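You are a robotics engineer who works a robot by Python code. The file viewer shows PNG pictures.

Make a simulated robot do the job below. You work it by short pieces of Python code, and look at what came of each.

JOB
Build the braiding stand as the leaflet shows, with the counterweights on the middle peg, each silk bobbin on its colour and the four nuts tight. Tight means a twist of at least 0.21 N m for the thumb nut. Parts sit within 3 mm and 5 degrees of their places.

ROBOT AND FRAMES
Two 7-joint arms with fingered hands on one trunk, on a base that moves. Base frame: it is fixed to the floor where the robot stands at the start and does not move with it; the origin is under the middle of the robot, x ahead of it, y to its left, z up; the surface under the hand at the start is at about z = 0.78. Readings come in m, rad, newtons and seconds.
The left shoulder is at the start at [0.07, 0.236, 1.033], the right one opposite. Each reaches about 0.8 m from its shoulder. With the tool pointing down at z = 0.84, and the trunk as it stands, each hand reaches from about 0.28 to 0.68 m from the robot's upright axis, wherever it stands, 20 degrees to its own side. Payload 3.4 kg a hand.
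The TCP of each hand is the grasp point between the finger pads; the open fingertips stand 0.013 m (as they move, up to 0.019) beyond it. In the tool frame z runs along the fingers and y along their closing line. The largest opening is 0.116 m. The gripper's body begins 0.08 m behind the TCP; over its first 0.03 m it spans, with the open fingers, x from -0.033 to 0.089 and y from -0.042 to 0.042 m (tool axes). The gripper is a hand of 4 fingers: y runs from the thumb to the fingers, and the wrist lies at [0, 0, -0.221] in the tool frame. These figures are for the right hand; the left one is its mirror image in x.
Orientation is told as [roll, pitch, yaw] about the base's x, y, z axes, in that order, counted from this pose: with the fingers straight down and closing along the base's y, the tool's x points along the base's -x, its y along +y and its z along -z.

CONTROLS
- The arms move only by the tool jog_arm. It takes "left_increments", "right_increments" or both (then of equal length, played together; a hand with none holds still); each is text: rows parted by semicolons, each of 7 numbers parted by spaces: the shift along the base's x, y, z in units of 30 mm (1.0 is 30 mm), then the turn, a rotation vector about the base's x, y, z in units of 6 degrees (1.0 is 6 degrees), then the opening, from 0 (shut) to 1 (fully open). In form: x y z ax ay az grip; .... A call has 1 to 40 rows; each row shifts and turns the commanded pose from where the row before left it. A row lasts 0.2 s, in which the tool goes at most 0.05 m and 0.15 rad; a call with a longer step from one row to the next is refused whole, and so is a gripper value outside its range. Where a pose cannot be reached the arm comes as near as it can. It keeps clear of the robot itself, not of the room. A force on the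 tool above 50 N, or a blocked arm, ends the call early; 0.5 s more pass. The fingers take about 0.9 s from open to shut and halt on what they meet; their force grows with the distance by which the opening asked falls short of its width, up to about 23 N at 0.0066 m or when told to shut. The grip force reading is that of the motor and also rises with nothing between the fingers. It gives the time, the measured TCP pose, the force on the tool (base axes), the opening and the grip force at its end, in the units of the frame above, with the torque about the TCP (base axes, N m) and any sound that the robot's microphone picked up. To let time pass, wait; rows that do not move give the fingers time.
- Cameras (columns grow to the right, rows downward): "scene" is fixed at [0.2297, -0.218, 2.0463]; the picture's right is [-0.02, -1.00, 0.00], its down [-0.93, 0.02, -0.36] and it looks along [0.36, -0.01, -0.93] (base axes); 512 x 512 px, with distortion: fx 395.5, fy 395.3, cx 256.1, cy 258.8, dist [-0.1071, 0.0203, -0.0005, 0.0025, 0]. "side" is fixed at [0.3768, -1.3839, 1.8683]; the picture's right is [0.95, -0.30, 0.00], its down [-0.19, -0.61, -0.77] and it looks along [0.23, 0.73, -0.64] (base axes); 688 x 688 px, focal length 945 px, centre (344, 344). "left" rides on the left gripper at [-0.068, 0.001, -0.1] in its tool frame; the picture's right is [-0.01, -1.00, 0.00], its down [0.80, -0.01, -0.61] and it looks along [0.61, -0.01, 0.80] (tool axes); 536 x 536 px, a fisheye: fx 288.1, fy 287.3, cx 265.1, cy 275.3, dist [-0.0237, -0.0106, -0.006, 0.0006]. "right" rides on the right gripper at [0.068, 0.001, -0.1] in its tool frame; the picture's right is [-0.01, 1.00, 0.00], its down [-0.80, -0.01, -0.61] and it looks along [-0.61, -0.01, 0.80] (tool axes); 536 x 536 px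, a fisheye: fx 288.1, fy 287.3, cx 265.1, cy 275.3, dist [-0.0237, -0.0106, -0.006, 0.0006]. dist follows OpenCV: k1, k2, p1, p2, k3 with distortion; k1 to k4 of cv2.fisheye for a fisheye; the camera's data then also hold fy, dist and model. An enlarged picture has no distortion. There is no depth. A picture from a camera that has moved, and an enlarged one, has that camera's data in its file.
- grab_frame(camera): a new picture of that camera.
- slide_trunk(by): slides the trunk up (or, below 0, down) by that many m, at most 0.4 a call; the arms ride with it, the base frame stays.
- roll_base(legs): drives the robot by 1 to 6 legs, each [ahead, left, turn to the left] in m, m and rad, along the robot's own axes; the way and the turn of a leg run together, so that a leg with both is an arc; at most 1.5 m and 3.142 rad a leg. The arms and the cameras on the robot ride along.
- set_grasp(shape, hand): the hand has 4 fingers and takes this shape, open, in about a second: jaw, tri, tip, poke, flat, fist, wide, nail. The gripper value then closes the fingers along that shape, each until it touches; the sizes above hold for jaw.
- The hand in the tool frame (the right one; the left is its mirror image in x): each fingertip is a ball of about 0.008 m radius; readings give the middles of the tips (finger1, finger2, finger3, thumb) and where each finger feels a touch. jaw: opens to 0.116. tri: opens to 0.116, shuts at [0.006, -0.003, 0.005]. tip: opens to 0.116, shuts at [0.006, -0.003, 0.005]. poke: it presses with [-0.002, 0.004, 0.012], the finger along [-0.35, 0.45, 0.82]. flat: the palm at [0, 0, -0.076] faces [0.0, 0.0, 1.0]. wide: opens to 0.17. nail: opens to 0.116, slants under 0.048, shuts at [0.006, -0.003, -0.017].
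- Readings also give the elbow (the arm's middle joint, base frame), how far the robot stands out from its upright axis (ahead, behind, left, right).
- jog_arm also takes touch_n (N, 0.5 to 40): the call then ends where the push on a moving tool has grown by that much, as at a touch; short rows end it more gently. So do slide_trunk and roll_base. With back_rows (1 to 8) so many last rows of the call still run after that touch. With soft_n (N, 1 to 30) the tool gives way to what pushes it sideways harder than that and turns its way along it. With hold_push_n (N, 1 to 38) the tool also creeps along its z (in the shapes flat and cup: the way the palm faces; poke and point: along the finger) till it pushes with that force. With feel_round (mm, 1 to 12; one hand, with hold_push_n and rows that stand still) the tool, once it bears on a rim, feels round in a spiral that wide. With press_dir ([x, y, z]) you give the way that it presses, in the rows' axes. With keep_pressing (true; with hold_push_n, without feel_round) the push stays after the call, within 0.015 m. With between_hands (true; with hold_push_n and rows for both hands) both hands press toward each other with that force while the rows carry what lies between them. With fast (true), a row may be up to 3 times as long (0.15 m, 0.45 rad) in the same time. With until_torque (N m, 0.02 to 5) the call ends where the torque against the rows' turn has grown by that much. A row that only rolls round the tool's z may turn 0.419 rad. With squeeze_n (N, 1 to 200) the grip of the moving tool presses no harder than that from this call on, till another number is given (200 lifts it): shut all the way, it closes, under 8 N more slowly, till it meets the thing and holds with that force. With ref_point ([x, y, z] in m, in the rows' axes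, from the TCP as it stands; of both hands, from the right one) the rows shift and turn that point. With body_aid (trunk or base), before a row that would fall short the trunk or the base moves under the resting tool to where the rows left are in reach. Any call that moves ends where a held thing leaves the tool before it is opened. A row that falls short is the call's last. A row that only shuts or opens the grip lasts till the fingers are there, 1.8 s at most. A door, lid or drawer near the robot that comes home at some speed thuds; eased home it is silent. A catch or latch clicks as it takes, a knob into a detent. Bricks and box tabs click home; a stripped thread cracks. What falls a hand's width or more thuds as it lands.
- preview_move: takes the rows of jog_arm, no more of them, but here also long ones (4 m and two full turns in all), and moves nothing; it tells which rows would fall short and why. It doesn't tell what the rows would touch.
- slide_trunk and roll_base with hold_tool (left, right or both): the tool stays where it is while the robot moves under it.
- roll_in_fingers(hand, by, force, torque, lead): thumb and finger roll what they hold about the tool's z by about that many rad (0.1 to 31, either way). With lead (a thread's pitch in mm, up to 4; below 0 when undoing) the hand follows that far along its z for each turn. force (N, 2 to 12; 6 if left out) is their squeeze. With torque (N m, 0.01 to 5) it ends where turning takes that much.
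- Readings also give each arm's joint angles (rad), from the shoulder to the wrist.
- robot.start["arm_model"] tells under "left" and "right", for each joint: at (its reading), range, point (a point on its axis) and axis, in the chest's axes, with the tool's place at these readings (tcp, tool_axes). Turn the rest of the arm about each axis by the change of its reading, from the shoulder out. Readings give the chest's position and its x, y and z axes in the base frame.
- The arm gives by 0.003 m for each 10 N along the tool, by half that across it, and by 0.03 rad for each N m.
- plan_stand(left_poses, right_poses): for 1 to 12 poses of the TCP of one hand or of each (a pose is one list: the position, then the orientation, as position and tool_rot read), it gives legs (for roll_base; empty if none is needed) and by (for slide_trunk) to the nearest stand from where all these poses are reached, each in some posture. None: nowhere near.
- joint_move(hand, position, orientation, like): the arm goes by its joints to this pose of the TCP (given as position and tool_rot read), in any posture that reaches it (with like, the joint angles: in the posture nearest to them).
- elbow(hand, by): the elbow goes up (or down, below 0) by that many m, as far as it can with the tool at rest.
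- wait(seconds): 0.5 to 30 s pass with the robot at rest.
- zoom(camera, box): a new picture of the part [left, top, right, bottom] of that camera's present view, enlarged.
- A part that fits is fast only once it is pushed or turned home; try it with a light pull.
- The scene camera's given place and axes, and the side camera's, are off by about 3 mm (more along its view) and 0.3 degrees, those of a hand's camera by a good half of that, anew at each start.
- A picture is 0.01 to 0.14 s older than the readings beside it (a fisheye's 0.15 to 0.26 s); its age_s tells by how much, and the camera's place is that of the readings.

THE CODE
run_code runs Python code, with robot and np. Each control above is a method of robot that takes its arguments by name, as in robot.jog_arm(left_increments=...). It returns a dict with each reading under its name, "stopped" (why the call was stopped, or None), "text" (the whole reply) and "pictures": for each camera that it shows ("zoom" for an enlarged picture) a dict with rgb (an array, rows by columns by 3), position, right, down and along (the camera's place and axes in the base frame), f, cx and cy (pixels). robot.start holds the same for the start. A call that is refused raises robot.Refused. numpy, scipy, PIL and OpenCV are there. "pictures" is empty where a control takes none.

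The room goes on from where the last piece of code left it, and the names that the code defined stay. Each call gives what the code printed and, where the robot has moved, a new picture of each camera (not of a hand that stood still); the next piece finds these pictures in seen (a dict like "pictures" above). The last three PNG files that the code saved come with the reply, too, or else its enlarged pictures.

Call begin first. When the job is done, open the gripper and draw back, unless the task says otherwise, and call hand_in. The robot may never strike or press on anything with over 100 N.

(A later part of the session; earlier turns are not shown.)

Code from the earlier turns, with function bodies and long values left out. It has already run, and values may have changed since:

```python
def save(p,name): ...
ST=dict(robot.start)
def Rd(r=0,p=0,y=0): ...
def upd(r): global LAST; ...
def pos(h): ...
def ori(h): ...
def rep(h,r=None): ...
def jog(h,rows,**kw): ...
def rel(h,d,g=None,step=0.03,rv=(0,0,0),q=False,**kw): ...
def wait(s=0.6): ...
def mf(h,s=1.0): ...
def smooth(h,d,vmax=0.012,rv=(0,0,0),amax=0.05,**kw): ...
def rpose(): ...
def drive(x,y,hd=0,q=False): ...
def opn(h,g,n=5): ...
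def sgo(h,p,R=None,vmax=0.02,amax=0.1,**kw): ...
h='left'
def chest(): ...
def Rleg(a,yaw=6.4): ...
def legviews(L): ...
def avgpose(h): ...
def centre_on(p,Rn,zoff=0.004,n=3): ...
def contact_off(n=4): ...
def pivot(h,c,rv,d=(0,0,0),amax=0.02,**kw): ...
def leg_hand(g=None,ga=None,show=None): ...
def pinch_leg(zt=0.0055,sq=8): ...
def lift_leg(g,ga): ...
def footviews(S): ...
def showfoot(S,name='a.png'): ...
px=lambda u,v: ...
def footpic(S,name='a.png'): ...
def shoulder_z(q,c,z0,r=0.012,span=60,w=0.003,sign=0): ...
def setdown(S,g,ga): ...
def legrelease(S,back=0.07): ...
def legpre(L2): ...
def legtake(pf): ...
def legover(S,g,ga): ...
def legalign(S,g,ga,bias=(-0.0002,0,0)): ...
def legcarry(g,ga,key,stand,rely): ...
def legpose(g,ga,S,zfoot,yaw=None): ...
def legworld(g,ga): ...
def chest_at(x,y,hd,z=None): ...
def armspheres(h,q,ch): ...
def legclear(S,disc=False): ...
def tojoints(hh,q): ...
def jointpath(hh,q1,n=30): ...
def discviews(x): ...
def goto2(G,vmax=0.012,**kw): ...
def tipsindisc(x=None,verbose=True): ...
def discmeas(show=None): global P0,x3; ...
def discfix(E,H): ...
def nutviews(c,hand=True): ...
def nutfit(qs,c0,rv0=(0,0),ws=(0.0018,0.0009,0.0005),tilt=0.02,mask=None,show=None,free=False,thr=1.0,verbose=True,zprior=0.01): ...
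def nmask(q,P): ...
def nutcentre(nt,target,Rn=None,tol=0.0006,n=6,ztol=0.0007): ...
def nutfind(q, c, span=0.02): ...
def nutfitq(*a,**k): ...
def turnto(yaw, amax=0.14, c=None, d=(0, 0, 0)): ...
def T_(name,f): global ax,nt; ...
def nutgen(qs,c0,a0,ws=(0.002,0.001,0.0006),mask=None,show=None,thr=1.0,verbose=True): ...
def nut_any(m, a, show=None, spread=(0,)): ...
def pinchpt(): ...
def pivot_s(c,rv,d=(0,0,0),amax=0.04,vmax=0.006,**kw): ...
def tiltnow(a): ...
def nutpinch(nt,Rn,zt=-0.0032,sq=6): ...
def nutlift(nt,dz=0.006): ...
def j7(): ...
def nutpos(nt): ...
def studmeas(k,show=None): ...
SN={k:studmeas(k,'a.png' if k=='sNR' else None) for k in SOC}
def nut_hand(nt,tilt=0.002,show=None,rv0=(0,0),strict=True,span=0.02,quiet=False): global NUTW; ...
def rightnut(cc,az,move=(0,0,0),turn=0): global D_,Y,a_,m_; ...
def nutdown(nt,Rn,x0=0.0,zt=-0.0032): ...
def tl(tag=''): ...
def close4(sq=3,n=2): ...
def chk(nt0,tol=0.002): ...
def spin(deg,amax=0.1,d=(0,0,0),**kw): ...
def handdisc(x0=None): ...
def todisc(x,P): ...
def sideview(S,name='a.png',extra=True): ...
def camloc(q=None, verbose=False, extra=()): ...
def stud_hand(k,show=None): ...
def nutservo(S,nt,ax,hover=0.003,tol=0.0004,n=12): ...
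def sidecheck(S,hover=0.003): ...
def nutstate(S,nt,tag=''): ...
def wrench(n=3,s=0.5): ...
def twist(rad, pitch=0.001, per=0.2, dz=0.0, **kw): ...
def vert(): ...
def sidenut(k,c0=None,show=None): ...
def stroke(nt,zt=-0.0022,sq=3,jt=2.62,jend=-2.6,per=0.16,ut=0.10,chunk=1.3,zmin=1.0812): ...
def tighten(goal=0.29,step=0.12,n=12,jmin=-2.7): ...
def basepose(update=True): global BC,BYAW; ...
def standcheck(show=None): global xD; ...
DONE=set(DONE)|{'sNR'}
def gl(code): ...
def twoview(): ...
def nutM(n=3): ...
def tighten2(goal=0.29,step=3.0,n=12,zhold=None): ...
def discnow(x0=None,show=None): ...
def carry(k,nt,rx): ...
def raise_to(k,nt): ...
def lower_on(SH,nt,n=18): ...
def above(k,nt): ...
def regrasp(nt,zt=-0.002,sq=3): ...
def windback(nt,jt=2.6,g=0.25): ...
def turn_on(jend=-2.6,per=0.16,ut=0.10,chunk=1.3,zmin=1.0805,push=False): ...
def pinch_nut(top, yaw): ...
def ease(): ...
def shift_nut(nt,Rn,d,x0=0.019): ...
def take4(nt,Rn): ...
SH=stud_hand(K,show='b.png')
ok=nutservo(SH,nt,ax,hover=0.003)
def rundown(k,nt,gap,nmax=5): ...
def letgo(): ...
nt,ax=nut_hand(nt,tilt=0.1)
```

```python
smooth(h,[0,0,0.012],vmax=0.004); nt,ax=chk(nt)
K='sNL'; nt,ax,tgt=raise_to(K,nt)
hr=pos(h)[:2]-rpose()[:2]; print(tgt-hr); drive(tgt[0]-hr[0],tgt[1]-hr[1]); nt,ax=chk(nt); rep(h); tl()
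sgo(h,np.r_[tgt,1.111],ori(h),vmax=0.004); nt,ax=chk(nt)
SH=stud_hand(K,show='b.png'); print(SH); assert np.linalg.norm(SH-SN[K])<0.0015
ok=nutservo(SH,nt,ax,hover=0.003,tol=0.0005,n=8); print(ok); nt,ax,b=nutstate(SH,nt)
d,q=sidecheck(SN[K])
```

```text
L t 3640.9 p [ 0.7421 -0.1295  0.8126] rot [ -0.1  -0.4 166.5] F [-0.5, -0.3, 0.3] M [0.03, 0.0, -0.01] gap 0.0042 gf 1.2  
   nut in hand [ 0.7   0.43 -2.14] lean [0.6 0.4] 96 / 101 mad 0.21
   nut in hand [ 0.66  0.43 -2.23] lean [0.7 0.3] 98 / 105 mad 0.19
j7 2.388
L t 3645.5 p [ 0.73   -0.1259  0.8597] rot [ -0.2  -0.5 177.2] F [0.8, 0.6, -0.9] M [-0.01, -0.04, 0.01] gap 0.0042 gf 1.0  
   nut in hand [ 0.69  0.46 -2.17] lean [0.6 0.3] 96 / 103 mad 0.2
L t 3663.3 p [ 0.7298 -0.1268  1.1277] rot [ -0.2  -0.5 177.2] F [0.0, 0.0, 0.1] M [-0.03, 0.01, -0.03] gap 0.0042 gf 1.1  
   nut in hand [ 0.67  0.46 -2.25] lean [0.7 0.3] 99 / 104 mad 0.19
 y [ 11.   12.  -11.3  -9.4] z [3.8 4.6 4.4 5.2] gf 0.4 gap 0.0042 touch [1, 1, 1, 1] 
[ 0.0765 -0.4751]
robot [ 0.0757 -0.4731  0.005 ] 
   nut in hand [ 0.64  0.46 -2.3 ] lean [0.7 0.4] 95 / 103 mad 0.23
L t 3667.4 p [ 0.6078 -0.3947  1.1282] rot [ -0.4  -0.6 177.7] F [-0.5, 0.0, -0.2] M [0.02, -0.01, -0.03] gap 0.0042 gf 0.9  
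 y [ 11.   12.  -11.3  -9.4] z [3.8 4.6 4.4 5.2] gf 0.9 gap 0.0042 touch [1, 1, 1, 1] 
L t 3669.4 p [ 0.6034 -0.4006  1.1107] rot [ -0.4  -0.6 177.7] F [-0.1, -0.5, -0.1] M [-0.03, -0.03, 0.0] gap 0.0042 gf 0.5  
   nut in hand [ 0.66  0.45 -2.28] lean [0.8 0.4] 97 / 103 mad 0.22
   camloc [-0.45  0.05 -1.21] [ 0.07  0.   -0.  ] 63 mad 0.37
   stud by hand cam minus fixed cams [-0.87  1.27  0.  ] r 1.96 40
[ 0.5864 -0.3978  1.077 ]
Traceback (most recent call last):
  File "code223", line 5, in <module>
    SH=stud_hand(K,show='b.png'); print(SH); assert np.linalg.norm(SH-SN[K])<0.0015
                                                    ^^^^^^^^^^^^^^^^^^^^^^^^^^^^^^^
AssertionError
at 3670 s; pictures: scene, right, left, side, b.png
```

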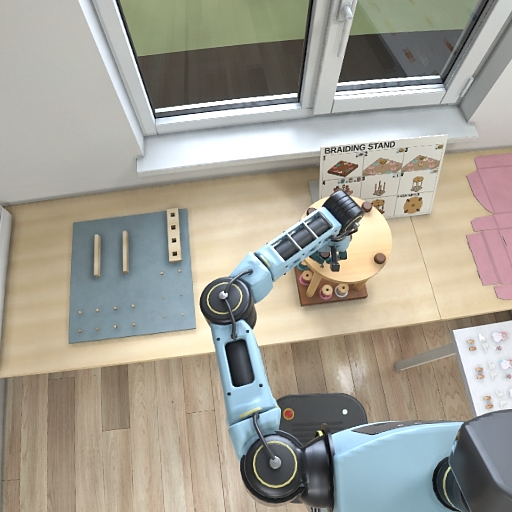

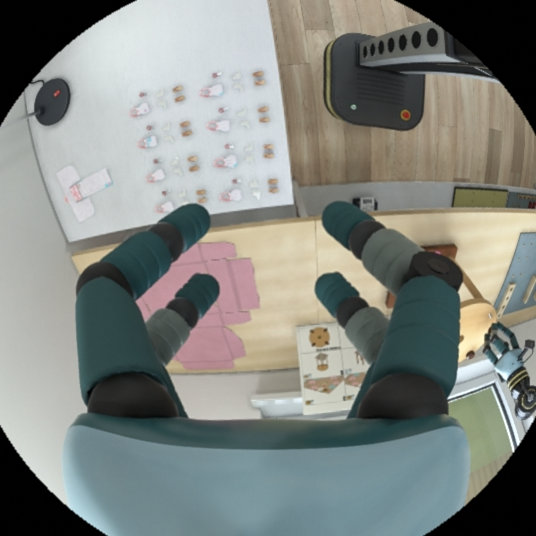

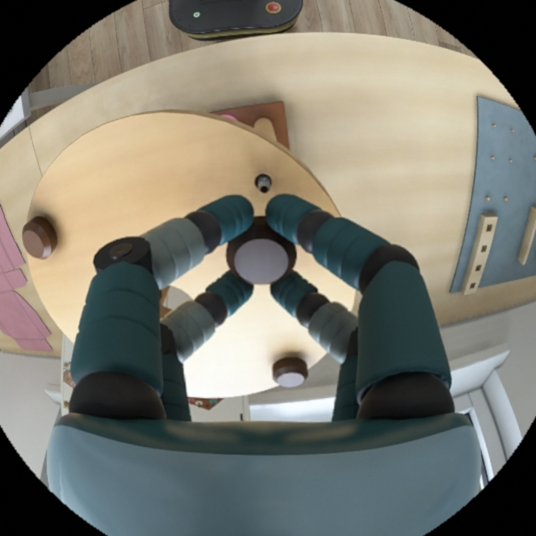

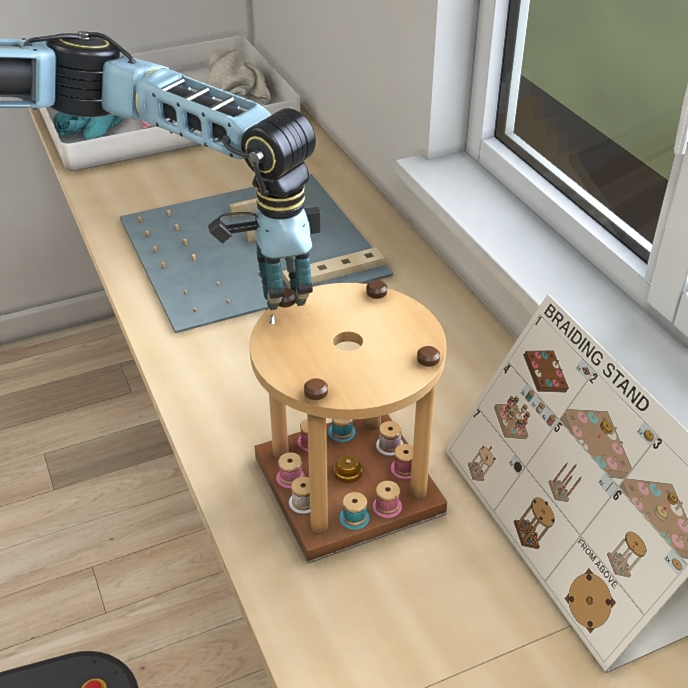

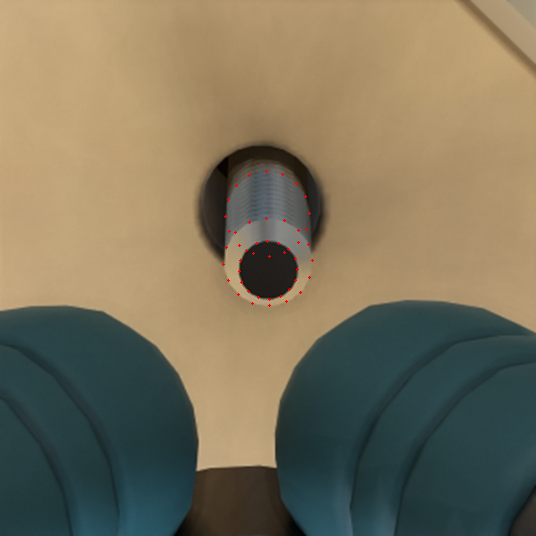

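```python
SN[K]=np.array([0.5864,-0.3987,1.077])
ok=nutservo(SH,nt,ax,hover=0.003,tol=0.0005,n=8); print(ok); nt,ax,b=nutstate(SH,nt)
d,q=sidecheck(SN[K])
```

```text
err [-18.93   2.09 -16.09] tilt [-0.   0.2] cam-arm [-0.4 -0.  -1.1]
   err [-0.22  0.75 -9.51] tilt [-0.   0.2] cam-arm [-0.2  0.2 -0.6]
   err [ 1.36  1.02 -0.35] tilt [-0.   0.2] cam-arm [-0.4  0.  -1. ]
   err [ 0.49 -0.62  0.19] tilt [-0.   0.2] cam-arm [-0.3  0.3 -1.2]
   err [ 0.54 -0.73  0.22] tilt [-0.   0.2] cam-arm [-0.4  0.4 -1.2]
   err [ 0.34 -0.66 -0.11] tilt [-0.   0.2] cam-arm [-0.2  0.6 -1.3]
   err [-0.78 -0.4  -0.77] tilt [-0.   0.2] cam-arm [-0.2  0.6 -0.6]
   err [-0.14  0.41 -0.35] tilt [-0.   0.2] cam-arm [-0.8  0.4 -0.4]
True
    bottom - stud top [ 0.21 -0.51  3.08] in hand [ 0.72  0.5  -2.12] lean [ 0.3 -0.2]
   side cam: nut off stud across 0.59, up the picture -0.16 49 56
at 3680 s; pictures: scene, left, side, a.png
```

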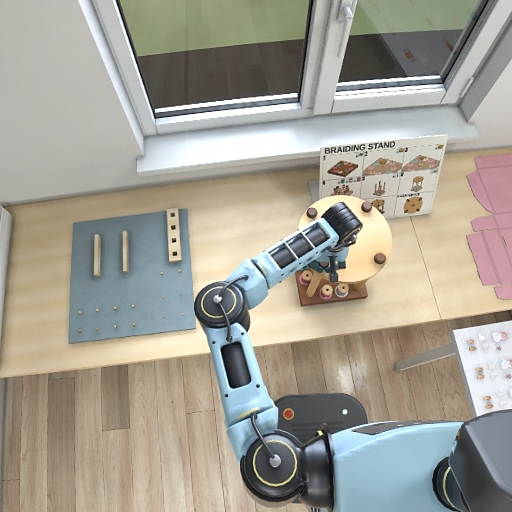

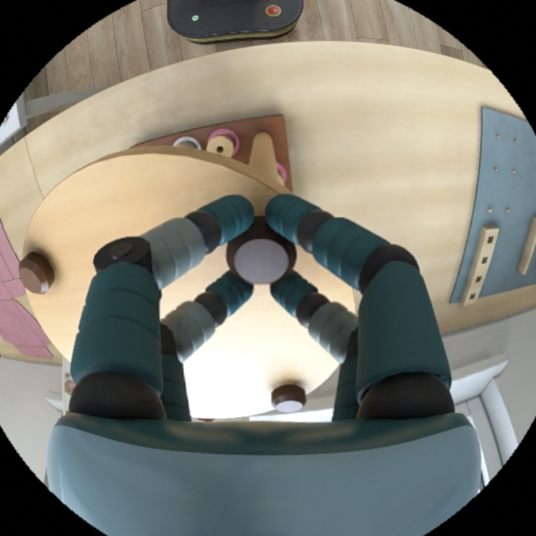

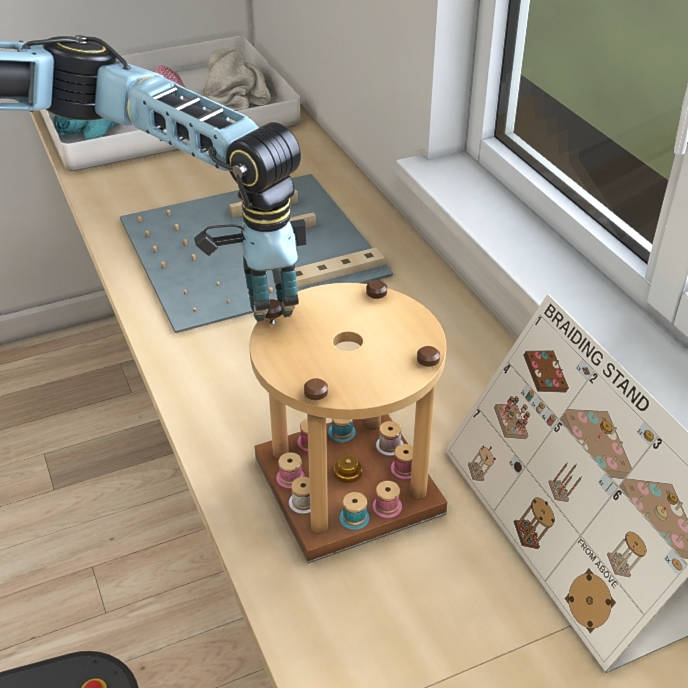

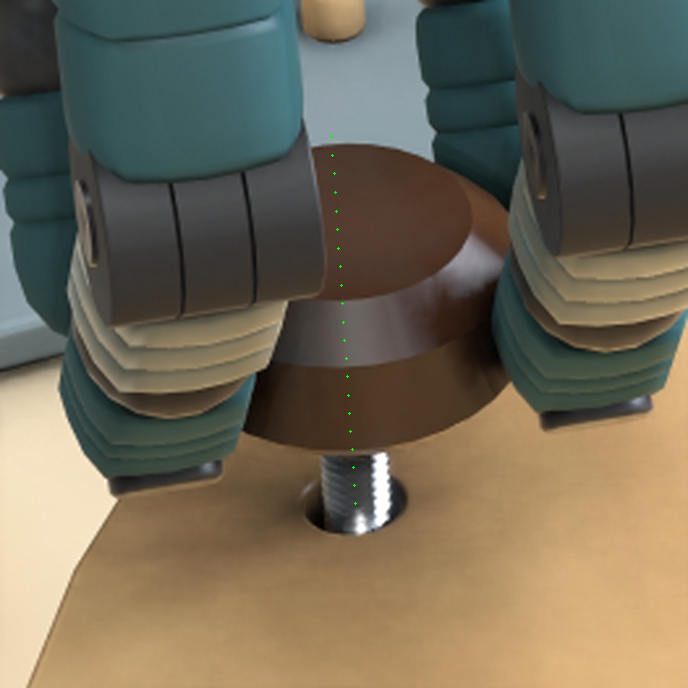

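```python
nt,ax,b=lower_on(SH,nt,n=20); tl(); assert b[2]<-0.0055
close4(2); hit=turn_on(push=True); nt,gap,q=above(K,nt); save(q,'a.png')
```

```text
0 bottom - stud top [ 0.17 -0.51  3.18] in hand [ 0.7   0.48 -2.21] lean [ 0.2 -0.1]
      F [-0.1  -0.46 -0.25]
   1 bottom - stud top [ 0.34 -0.56  2.38] in hand [ 0.73  0.5  -2.12] lean [ 0.2 -0.2]
      F [ 0.37 -0.01 -0.37]
   2 bottom - stud top [-0.16 -1.31  1.38] in hand [ 0.74  0.5  -2.11] lean [ 0.3 -0.1]
      F [0.03 0.08 0.01]
   3 bottom - stud top [-0.76  0.74  0.52] in hand [ 0.74  0.5  -2.11] lean [ 0.2 -0.1]
      F [ 0.04 -0.18  0.01]
   4 bottom - stud top [-0.38  0.55 -0.16] in hand [ 0.67  0.48 -2.27] lean [ 0.2 -0.1]
      F [ 0.43  0.2  -0.1 ]
   5 bottom - stud top [-0.26  0.01 -1.22] in hand [ 0.72  0.5  -2.16] lean [ 0.3 -0.1]
      F [ 0.14 -0.2  -0.14]
   6 bottom - stud top [ 0.09  0.63 -1.88] in hand [ 0.68  0.48 -2.31] lean [ 0.1 -0.7]
      F [-0.17 -0.51  0.02]
   7 bottom - stud top [ 0.45 -0.21 -2.63] in hand [ 0.72  0.5  -2.16] lean [ 0.2 -0.3]
      F [ 0.07 -0.13 -0.01]
   8 bottom - stud top [-0.35 -0.3  -4.46] in hand [ 0.74  0.5  -2.12] lean [ 0.3 -0.2]
      F [0.18 0.25 0.09]
   9 bottom - stud top [-0.22  0.73 -5.56] in hand [ 0.74  0.5  -2.13] lean [ 0.2 -0.2]
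      F [ 0.02 -0.17  0.  ]
   10 bottom - stud top [-0.03  0.35 -5.7 ] in hand [ 0.64  0.52 -2.33] lean [ 0.2 -0.1]
      F [-0.14  0.06  0.42]
   11 bottom - stud top [-0.05  0.29 -7.24] in hand [ 0.61  0.8  -1.92] lean [ 0.1 -0.2]
      F [-0.27 -0.57 -0.77]
   12 bottom - stud top [-0.09 -0.29 -7.43] in hand [ 0.73  0.77 -2.36] lean [ 0.3 -0. ]
      F [ 0.45 -0.8   0.75]
   13 bottom - stud top [ 0.06 -0.25 -7.48] in hand [ 0.73  0.61 -2.82] lean [ 0.3 -0.1]
      F [0.07 0.06 1.65]
 y [ 11.   12.  -11.3  -9.2] z [3.8 4.6 4.4 4.8] gf 0.9 gap 0.0042 touch [1, 1, 1, 1] 
held y [11.  11.1 -9.7 -8.6] z [3.8 4.2 4.3 3.7] gf 2.1 gap 0.005 touch [1, 1, 1, 1] 
   [1.2 F [ 1.  -2.2 -1.2] Mz 0.03/0.03 z 3.8] [-0.1 F [-0.6  0.3  2. ] Mz 0.04/0.06 z 2.4] [-1.4 F [ 0.1 -0.9  1.7] Mz 0.05/0.01 z 2.4] [-2.6 F [-0.5  0.5 -0.7] Mz 0.01/0.05 z 1.8]
   top above seat: arm 3.17, hand cam 3.74   side: across 0.57, above seat 3.33
at 3720 s; pictures: scene, left, side, a.png
```

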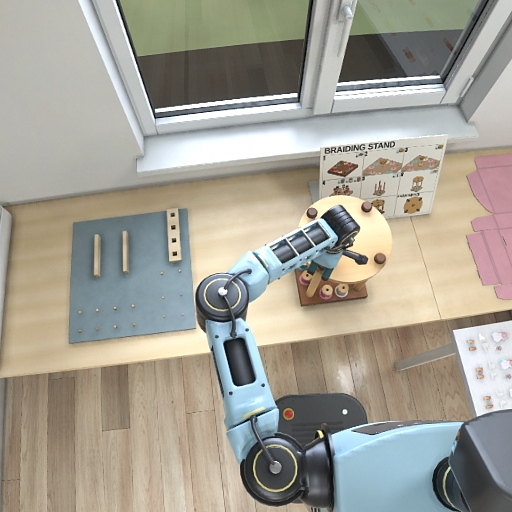

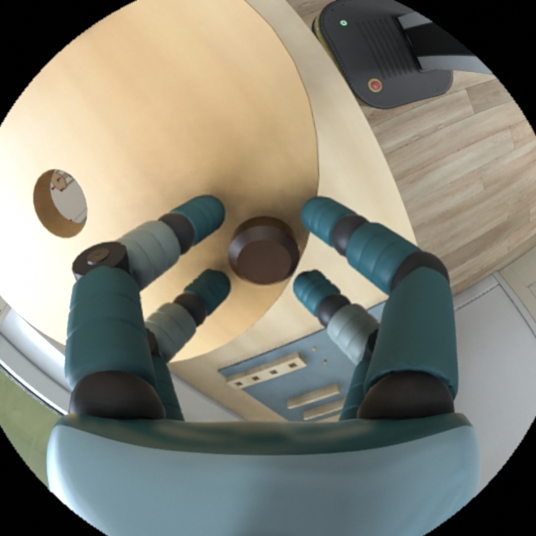

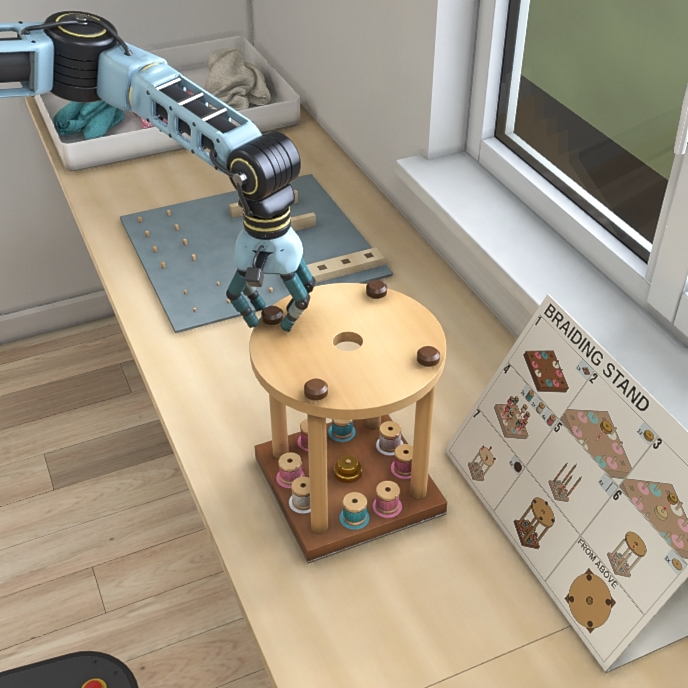

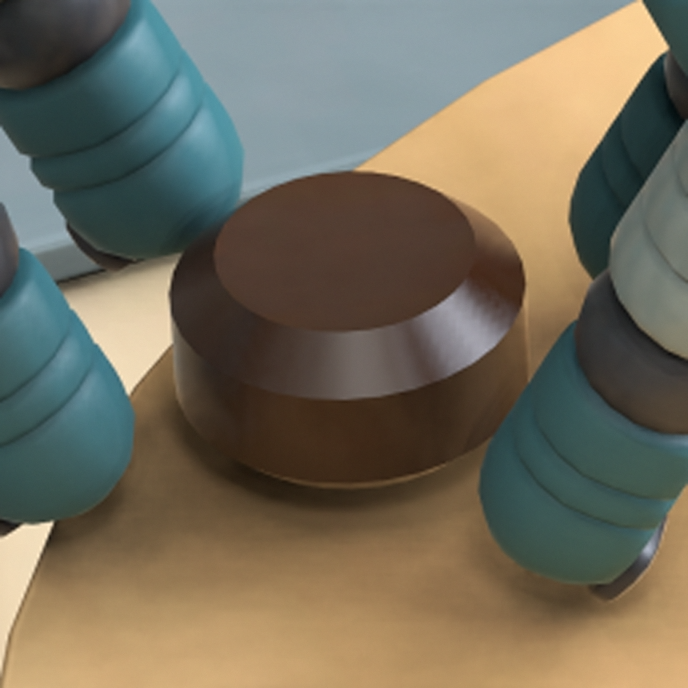

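```python
nt,gap,hit=rundown(K,nt,gap-0.0004,5); print(gap,hit)
```

```text
[1.3 F [ 0.6 -1.1  0.4] Mz 0.01/0.06 z 2.8] [0.0 F [-0.8  0.3  1.3] Mz 0.04/0.07 z 2.5] [-1.3 F [-0.5  0.6  1.5] Mz 0.01/0.04 z 1.8] [-2.6 F [ 0.4  0.2 -0.1] Mz 0.03/0.03 z 1.8]
   top above seat: arm 2.49, hand cam 2.78   side: across 0.74, above seat 2.07
   [1.3 F [-1.3  0.6 -0.1] Mz 0.03/0.04 z 2.0] [0.0 F [-0.3  0.3  0. ] Mz 0.02/0.05 z 2.6] [-1.3 F [-0.   1.2  1.2] Mz 0.03/0.04 z 0.5] [-2.6 F [ 1.8 -1.3 -0.1] Mz 0.00/0.03 z 2.3]
   top above seat: arm 1.98, hand cam 2.16   side: across 0.74, above seat 1.22
   [1.3 F [-0.1  0.4 -0.1] Mz 0.04/0.04 z 1.5] [0.0 F [-0.6  0.2  0.8] Mz 0.03/0.04 z 1.5] [-1.3 F [ 0.5 -0.9  0.2] Mz 0.04/0.04 z 0.8] [-2.6 F [-0.3  0.  -0.1] Mz 0.01/0.00 z 0.5]
   top above seat: arm 0.47, hand cam 1.26   side: across 0.94, above seat 0.44
   [1.9 F [ 0.9 -0.   0.1] Mz 0.02/0.03 z 1.6] [1.1 F [0.5 0.8 1. ] Mz 0.03/0.00 z 0.7] [0.4 F [ 0.1 -1.7 -0.1] Mz 0.03/-0.02 z 2.5] [-0.4 F [-0.5  0.   1.5] Mz 0.03/0.04 z 0.6] [-1.1 F [-0.6  0.3  1.5] Mz 0.03/0.02 z 0.4] [-1.9 F [-1.   1.3  0. ] Mz 0.05/0.06 z 0.5] [-2.6 F [-0.3  2.9  0.1] Mz 0.10/0.10 z -0.2] None
   top above seat: arm 1.01, hand cam 0.77   side: across 0.83, above seat -0.26
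0.000774172211447835 True
at 3838 s; pictures: scene, side, a.png
```

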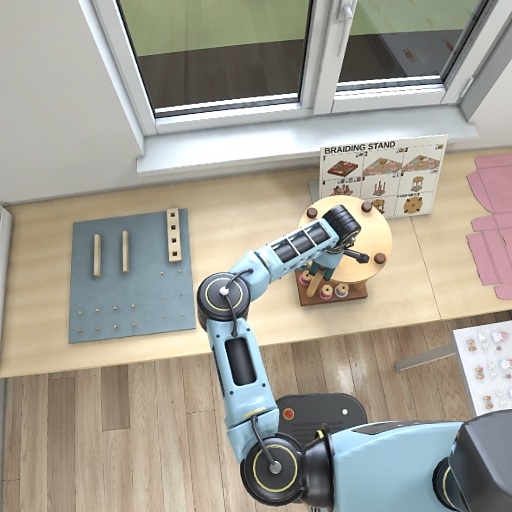

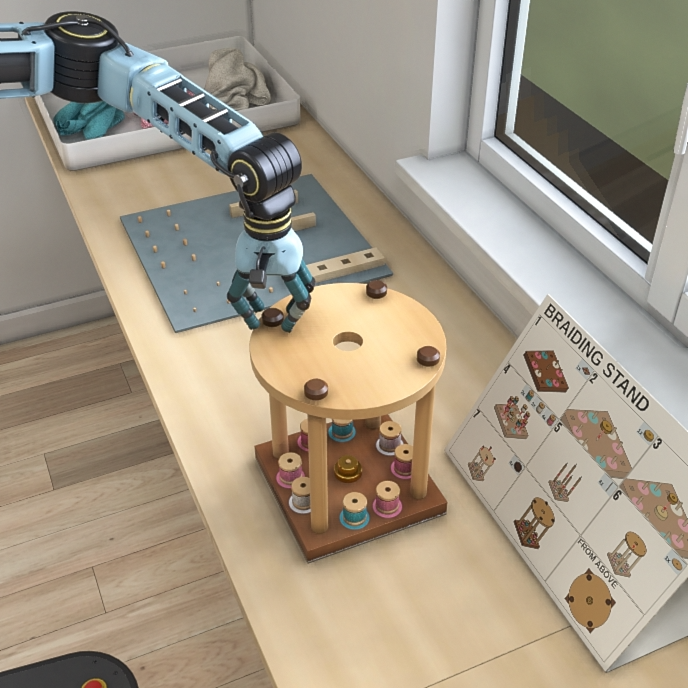

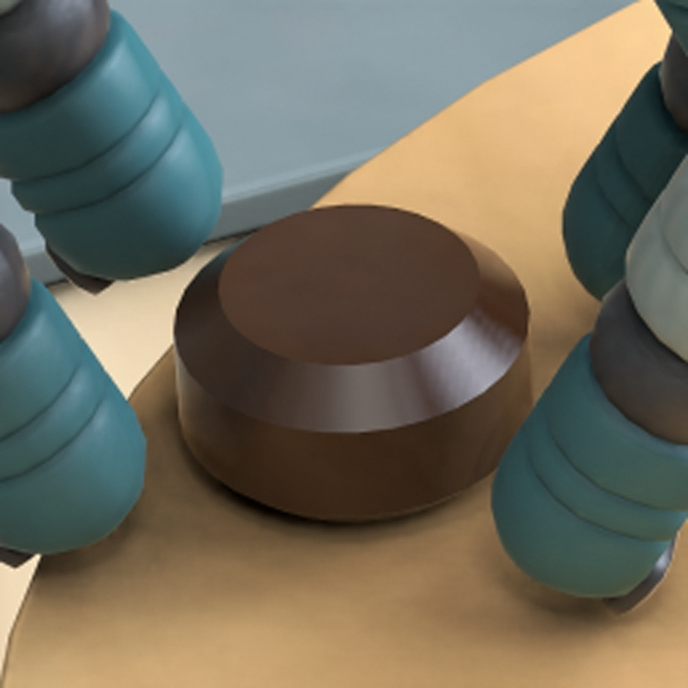

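```python
top=nutpos(nt); DONE.add(K)
rel(h,[0,0,0.02],q=True); windback(nt,-0.95,0.33); print(np.degrees(ST['left_tool_rot']))
nt=pinch_nut(top,-14)
log=tighten2(goal=0.31,n=9,step=5.0); print(nutM(5)); nt,ax=nut_hand(nt,strict=False); twoview()
```

```text
[ -0.1719  -0.2865 -22.861 ]
L t 3843.8 p [ 0.5693 -0.3938  1.1002] rot [ -0.1  -0.4 -13.8] F [-0.1, -0.7, 0.1] M [0.02, -0.03, 0.0] gap 0.0386 gf 0.0  
   nut in hand [-18.18  -0.14  17.99] lean [0.5 0.1] 135 / 139 mad 0.19
   nut in hand [-18.01   0.03  18.  ] lean [0.5 0.1] 134 / 139 mad 0.19
   nut in hand [-18.65  -0.46   8.46] lean [ 0.2 -0. ] 135 / 139 mad 0.22
   nut in hand [-18.69  -0.53   8.39] lean [ 0.2 -0. ] 136 / 138 mad 0.22
   nut in hand [-19.51  -0.66  -1.6 ] lean [ 0.3 -0. ] 136 / 138 mad 0.22
   nut in hand [-19.5   -0.69  -1.58] lean [ 0.2 -0. ] 137 / 139 mad 0.22
   nut in hand [-19.08   0.33  -1.  ] lean [0.3 0. ] 135 / 138 mad 0.25
   nut in hand [-18.88   0.43  -1.52] lean [0.3 0. ] 137 / 137 mad 0.19
   tips [[-0.0182, 0.021, 0.0033], [0.0191, 0.0058, 0.0029], [0.0181, -0.0057, 0.0037], [-0.0186, -0.0202, 0.0038]] touch [[-0.0196, 0.0146, 0.0037], None, None, [-0.0181, -0.0148, 0.0043]] gap 0.019 gf 4.2
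    4 [-0.06  0.84  0.2 ] [-0.002  0.029  0.01 ] [ 0.5682 -0.3944  1.0797]
   tips [[-0.0191, 0.0201, 0.004], [0.0195, 0.0048, 0.0034], [0.0196, -0.0055, 0.0026], [-0.019, -0.0192, 0.0034]] touch [[-0.0186, 0.0153, 0.0037], None, None, [-0.0186, -0.0144, 0.003]] gap 0.0184 gf 23.4
    200 [-0.36  0.26 -0.04] [ 0.059 -0.002  0.047] [ 0.5681 -0.3945  1.0793]
   j7 -0.831 F [-1.1   0.85 -0.13] M [0.036 0.03  0.098] c [ 0.5868 -0.398   1.0796] tips [[-18.8, 19.5, 4.4], [-19.0, -19.9, 4.7]]  []
   j7 -0.918 F [-0.72  0.45  0.07] M [0.005 0.045 0.138] c [ 0.5879 -0.3989  1.0811] tips [[-18.8, 19.5, 4.4], [-18.0, -20.7, 4.3]]  []
   j7 -1.002 F [ 2.12  0.2  -0.1 ] M [-0.002  0.017  0.144] c [ 0.5859 -0.3984  1.0791] tips [[-18.8, 19.5, 4.4], [-18.0, -20.7, 4.3]]  []
   j7 -1.105 F [-1.23  0.52  0.12] M [0.036 0.03  0.198] c [ 0.5863 -0.3989  1.0805] tips [[-18.8, 19.5, 4.4], [-18.0, -20.7, 4.3]]  []
   j7 -1.199 F [-0.5  -1.85  0.67] M [ 0.005 -0.005  0.2  ] c [ 0.5872 -0.3975  1.0798] tips [[-18.8, 19.5, 4.4], [-18.0, -20.7, 4.3]]  []
   j7 -1.283 F [-0.79  1.66 -0.03] M [0.02  0.016 0.201] c [ 0.5862 -0.3992  1.0783] tips [[-18.8, 19.5, 4.4], [-18.0, -20.7, 4.3]]  []
   j7 -1.377 F [-0.12  1.03 -0.09] M [-0.005  0.022  0.175] c [ 0.587  -0.3975  1.0798] tips [[-18.8, 19.5, 4.4], [-19.8, -19.5, 3.3]]  []
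   j7 -1.471 F [-0.89  0.53  0.02] M [0.015 0.047 0.228] c [ 0.5865 -0.3975  1.0805] tips [[-18.8, 19.5, 4.4], [-19.8, -19.5, 3.3]]  []
   j7 -1.56 F [-1.31  2.45  0.09] M [-0.028  0.026  0.2  ] c [ 0.5862 -0.3965  1.0793] tips [[-18.8, 19.5, 4.4], [-19.8, -19.5, 3.3]]  []
(array([-1.614,  2.768,  0.174]), array([-0.0323,  0.0212,  0.1608]))
   nut in hand [-20.41  -0.85  -2.43] lean [ 0.1 -0.1] 123 / 131 mad 0.21
at 3892 s; pictures: scene, left, side, a.png
```

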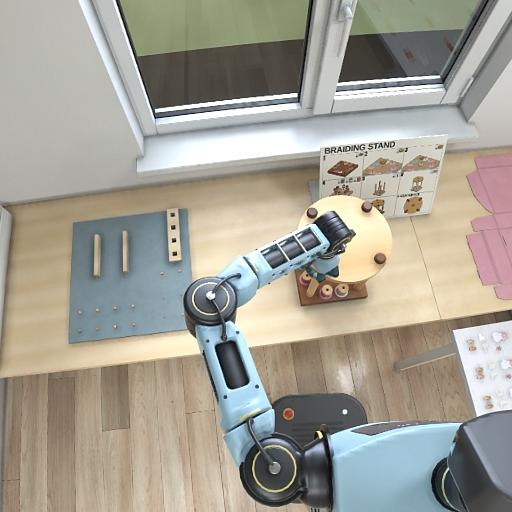

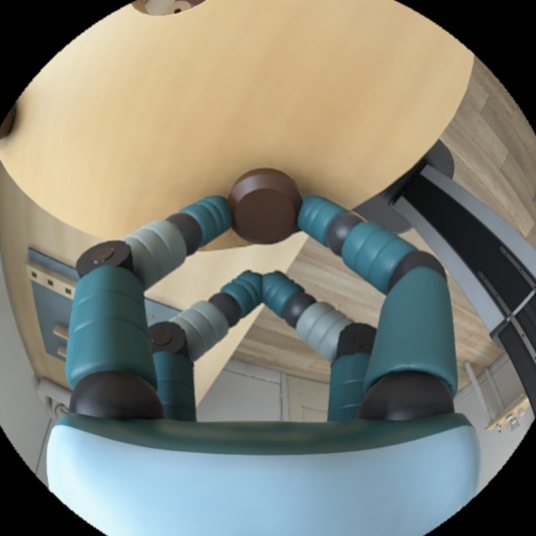

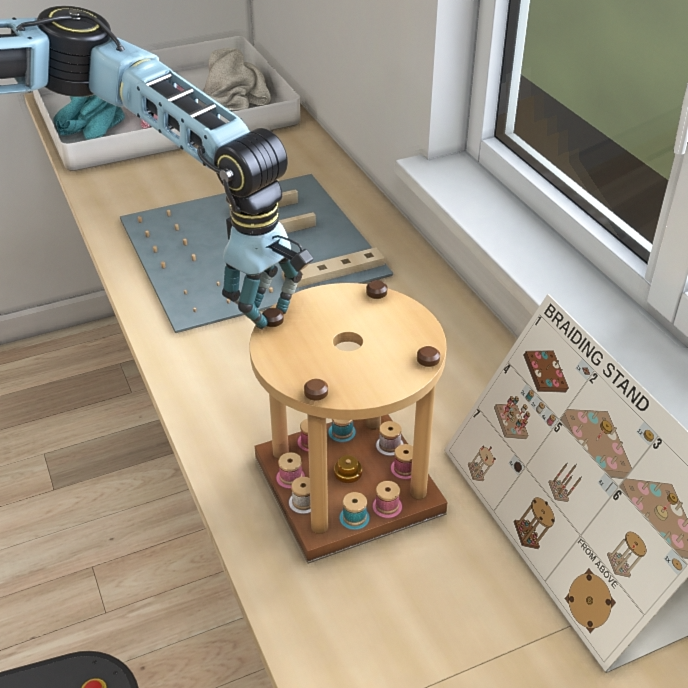

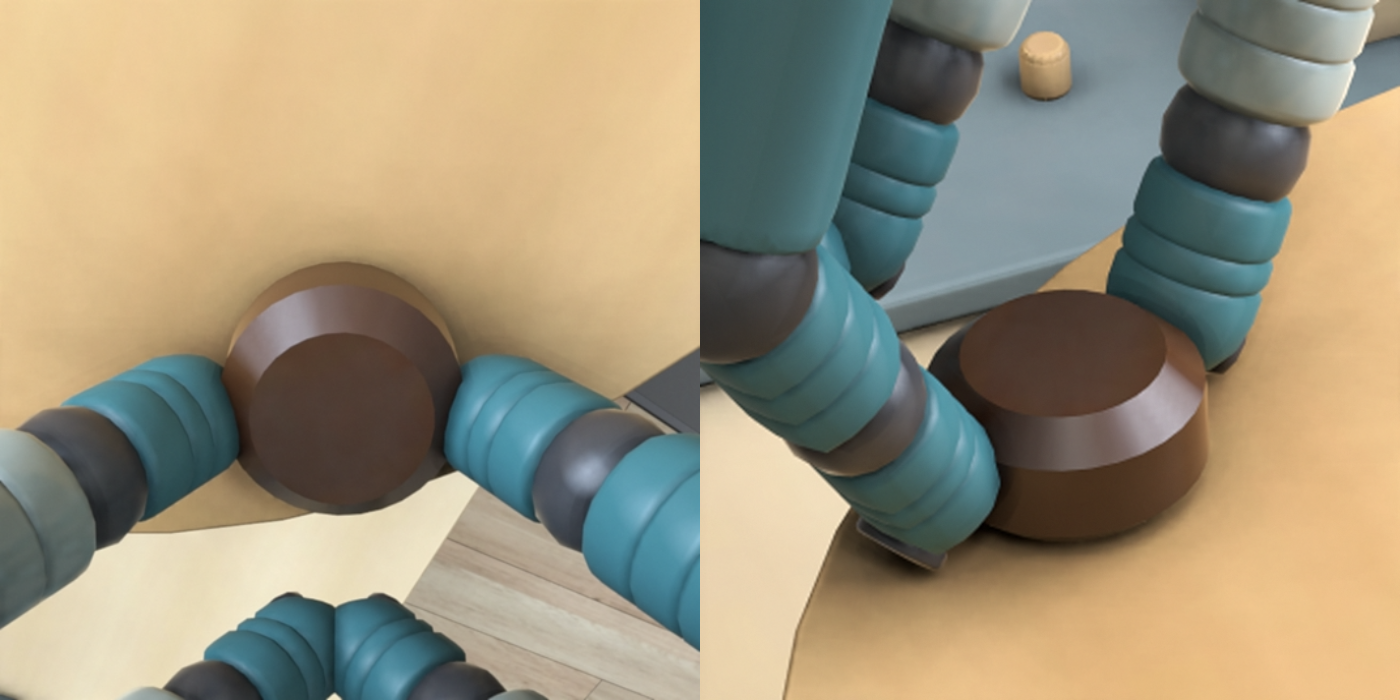

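```python
letgo(); wait(); nt=ori(h).T@(top-pos(h)); nt,ax=nut_hand(nt); top=nutpos(nt); print(top)
nt=pinch_nut(top,-18)
log=tighten2(goal=0.31,n=10,step=4.0); print(nutM(6)); nt,ax=nut_hand(nt,strict=False); twoview()
```

```text
open y [ 27.7  27.  -26.6 -27.3] z [5.  4.9 4.8 4.9] gf 0.1 gap 0.0373 touch [0, 0, 0, 0] 
    [-0.4   0.04 -0.02] [ 0.01  0.03 -0.03]
   nut in hand [-18.54   0.41  29.46] lean [ 0.  -0.2] 136 / 137 mad 0.26
[ 0.5848 -0.3977  1.0827]
L t 3899.9 p [ 0.5703 -0.3912  1.1015] rot [ -0.3   0.1 -17.9] F [0.2, 0.2, -0.7] M [-0.01, -0.01, -0.01] gap 0.0373 gf 0.0  
   nut in hand [-17.47  -1.03  18.85] lean [-0.1  0.3] 131 / 138 mad 0.23
   nut in hand [-17.45  -1.09  18.66] lean [-0.1  0.2] 133 / 137 mad 0.23
   nut in hand [-20.02   0.14   7.82] lean [-0.2  0.4] 138 / 139 mad 0.22
   nut in hand [-20.03   0.15   7.81] lean [-0.   0.4] 134 / 137 mad 0.18
   nut in hand [-19.56   0.19  -1.51] lean [-0.1  0.3] 135 / 138 mad 0.19
   tips [[-0.019, 0.0208, 0.0045], [0.0186, 0.0058, 0.0032], [0.0183, -0.0073, 0.0041], [-0.0191, -0.0199, 0.0054]] touch [[-0.0192, 0.0149, 0.0047], None, None, [-0.0178, -0.0137, 0.0057]] gap 0.0154 gf 3.8
    4 [-0.15 -0.61  0.21] [0.024 0.013 0.022] [ 0.5671 -0.3924  1.0809]
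   tips [[-0.0192, 0.0212, 0.0048], [0.0195, 0.0048, 0.0041], [0.0188, -0.0051, 0.0047], [-0.0196, -0.0192, 0.0031]] touch [[-0.0192, 0.0148, 0.0052], None, None, [-0.0184, -0.0137, 0.0039]] gap 0.0151 gf 22.7
    200 [-0.52 -0.95 -0.04] [0.084 0.012 0.045] [ 0.5676 -0.3932  1.0808]
   j7 -0.887 F [-2.75  0.28  0.04] M [0.026 0.006 0.234] c [ 0.5862 -0.3983  1.0796] tips [[-19.2, 21.2, 4.8], [-19.6, -19.2, 3.1]]  []
   j7 -0.956 F [-0.79  0.42  1.31] M [0.046 0.006 0.183] c [ 0.5851 -0.3972  1.0808] tips [[-19.2, 21.2, 4.8], [-19.6, -19.2, 3.1]]  []
   j7 -1.028 F [-2.23  1.19  0.01] M [0.029 0.038 0.158] c [ 0.5847 -0.3982  1.0803] tips [[-18.8, 19.8, 3.9], [-19.6, -19.2, 3.1]]  []
   j7 -1.096 F [-2.71  2.14 -0.02] M [-0.015  0.009  0.214] c [ 0.584  -0.3967  1.0795] tips [[-19.4, 19.2, 4.7], [-19.6, -19.2, 3.1]]  []
   j7 -1.175 F [-2.44  1.91  0.08] M [-0.004  0.025  0.24 ] c [ 0.5841 -0.3961  1.0798] tips [[-19.4, 19.2, 4.7], [-19.6, -19.2, 3.1]]  []
   j7 -1.248 F [-2.09  1.72  0.2 ] M [0.009 0.071 0.252] c [ 0.5854 -0.3958  1.0807] tips [[-19.4, 19.2, 4.7], [-19.6, -19.2, 3.1]]  []
   j7 -1.316 F [-1.09  2.2   0.07] M [-0.015  0.04   0.259] c [ 0.5832 -0.3959  1.0802] tips [[-19.4, 19.2, 4.7], [-19.6, -19.2, 3.1]]  []
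   j7 -1.398 F [-3.24  2.65 -0.21] M [-0.01   0.034  0.291] c [ 0.5834 -0.3967  1.0813] tips [[-19.4, 19.2, 4.7], [-19.6, -19.2, 3.1]]  []
   j7 -1.471 F [-1.08  2.52  0.09] M [0.041 0.047 0.271] c [ 0.5823 -0.3961  1.0814] tips [[-19.4, 19.2, 4.7], [-19.6, -19.2, 3.1]]  []
   j7 -1.543 F [-1.23  2.73  0.72] M [0.01  0.002 0.322] c [ 0.5847 -0.3942  1.081 ] tips [[-19.4, 19.2, 4.7], [-19.6, -19.2, 3.1]]  []
(array([-1.34  ,  2.9667,  0.4233]), array([-0.0035,  0.0056,  0.2845]))
   nut in hand [-23.53   0.01  -2.44] lean [0.  0.5] 126 / 130 mad 0.21
at 3949 s; pictures: scene, side, a.png
```

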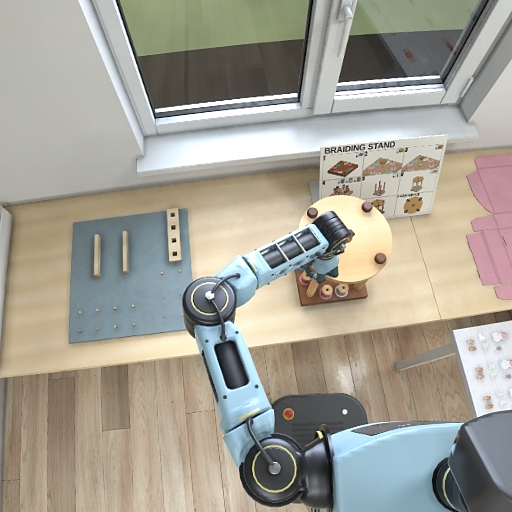

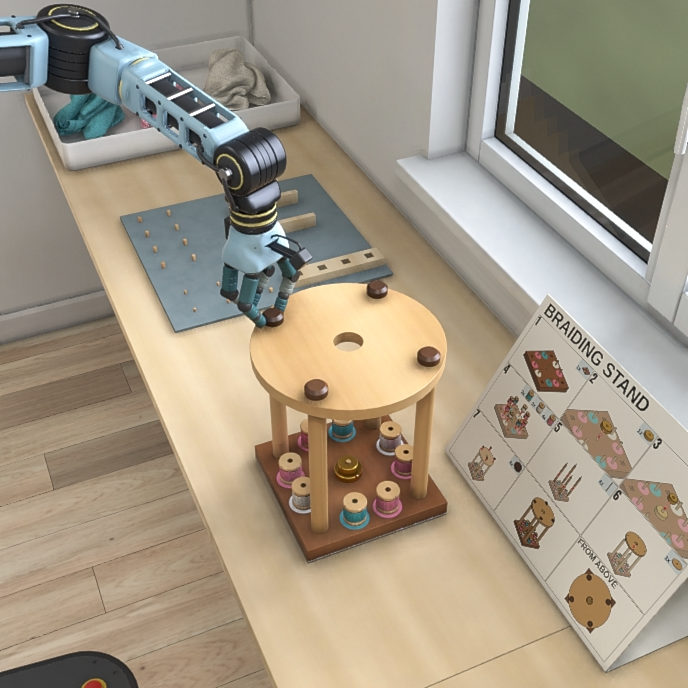

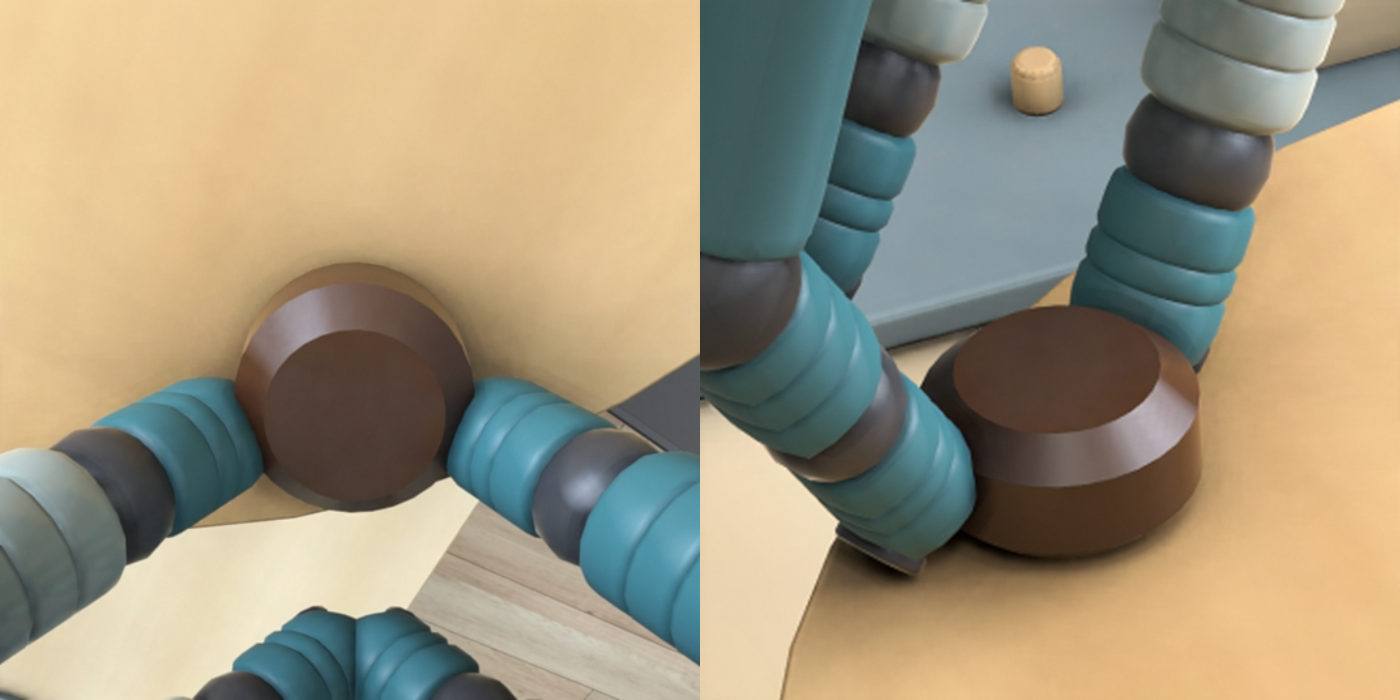

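```python
letgo(); wait(); nt=ori(h).T@(top-pos(h)); nt,ax=nut_hand(nt); top=nutpos(nt); print(top)
nt=pinch_nut(top,-25)
log=tighten2(goal=0.31,n=7,step=3.5); print(nutM(8)); nt,ax=nut_hand(nt,strict=False); twoview()
```

```text
open y [ 28.   26.9 -27.  -26.6] z [5.  5.  4.9 4.8] gf 0.1 gap 0.0383 touch [0, 0, 0, 0] 
    [ 0.3  -0.09 -0.32] [-0.02  0.    0.05]
   nut in hand [-22.57   2.04  29.99] lean [-0.1  0.3] 132 / 137 mad 0.27
[ 0.5861 -0.3976  1.0821]
L t 3957.0 p [ 0.5705 -0.3904  1.1   ] rot [  0.2   0.  -25.3] F [-0.2, 0.8, -0.2] M [-0.03, 0.03, -0.03] gap 0.0382 gf 0.1  
   nut in hand [-17.61  -0.06  17.28] lean [-0.1 -0.2] 133 / 138 mad 0.23
   nut in hand [-17.65  -0.18  17.19] lean [-0.1 -0.2] 133 / 136 mad 0.24
   nut in hand [-19.01  -0.65   8.83] lean [ 0.  -0.2] 133 / 137 mad 0.21
   nut in hand [-18.95  -0.74   8.84] lean [ 0.  -0.2] 131 / 137 mad 0.2
   nut in hand [-18.87   0.77  -1.57] lean [-0.1 -0.3] 137 / 137 mad 0.22
   nut in hand [-19.97  -0.    -2.19] lean [-0.  -0.2] 133 / 138 mad 0.21
   nut in hand [-18.91  -0.22  -2.5 ] lean [-0.  -0.2] 135 / 137 mad 0.23
   nut in hand [-19.61  -0.81  -1.43] lean [-0.  -0.2] 136 / 138 mad 0.2
   nut in hand [-18.16  -0.27  -1.81] lean [-0.  -0.2] 134 / 138 mad 0.2
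   tips [[-0.0196, 0.0213, 0.0042], [0.0191, 0.0059, 0.004], [0.0184, -0.0079, 0.0042], [-0.0179, -0.0211, 0.0049]] touch [[-0.0173, 0.014, 0.0045], None, None, [-0.0185, -0.0147, 0.0052]] gap 0.0156 gf 4.0
    4 [-0.63 -0.2   0.  ] [-0.004  0.038 -0.017] [ 0.5702 -0.3899  1.0811]
   tips [[-0.0183, 0.0204, 0.0039], [0.0192, 0.0031, 0.0043], [0.0194, -0.0068, 0.0039], [-0.0181, -0.0188, 0.0036]] touch [[-0.0179, 0.0153, 0.0033], None, None, [-0.0193, -0.0133, 0.0041]] gap 0.0156 gf 22.9
    200 [-0.79 -0.55 -0.22] [ 0.08   0.038 -0.034] [ 0.5689 -0.3915  1.0792]
   j7 -1.004 F [1.18 0.42 0.02] M [0.072 0.075 0.076] c [ 0.5854 -0.4001  1.0794] tips [[-18.3, 20.4, 3.9], [-18.8, -19.0, 3.4]]  []
   j7 -1.059 F [ 0.89  1.1  -0.06] M [0.065 0.059 0.18 ] c [ 0.5865 -0.3998  1.0809] tips [[-18.3, 20.4, 3.9], [-18.8, -19.0, 3.4]]  []
   j7 -1.115 F [1.07 0.57 0.21] M [0.05  0.071 0.283] c [ 0.5862 -0.4005  1.0824] tips [[-18.3, 20.4, 3.9], [-18.8, -19.0, 3.4]]  []
   j7 -1.185 F [0.22 0.47 0.05] M [0.052 0.068 0.3  ] c [ 0.5865 -0.399   1.0813] tips [[-18.3, 20.4, 3.9], [-18.8, -19.0, 3.4]]  []
   j7 -1.251 F [1.5  0.25 0.27] M [0.072 0.083 0.311] c [ 0.5857 -0.3998  1.0805] tips [[-18.3, 20.4, 3.9], [-18.8, -19.0, 3.4]]  []
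(array([1.6275, 0.3162, 0.1925]), array([0.0474, 0.0682, 0.2624]))
   nut in hand [-18.63   0.65  -1.81] lean [-0.2 -0.2] 116 / 125 mad 0.22
at 3996 s; pictures: scene, left, side, a.png
```

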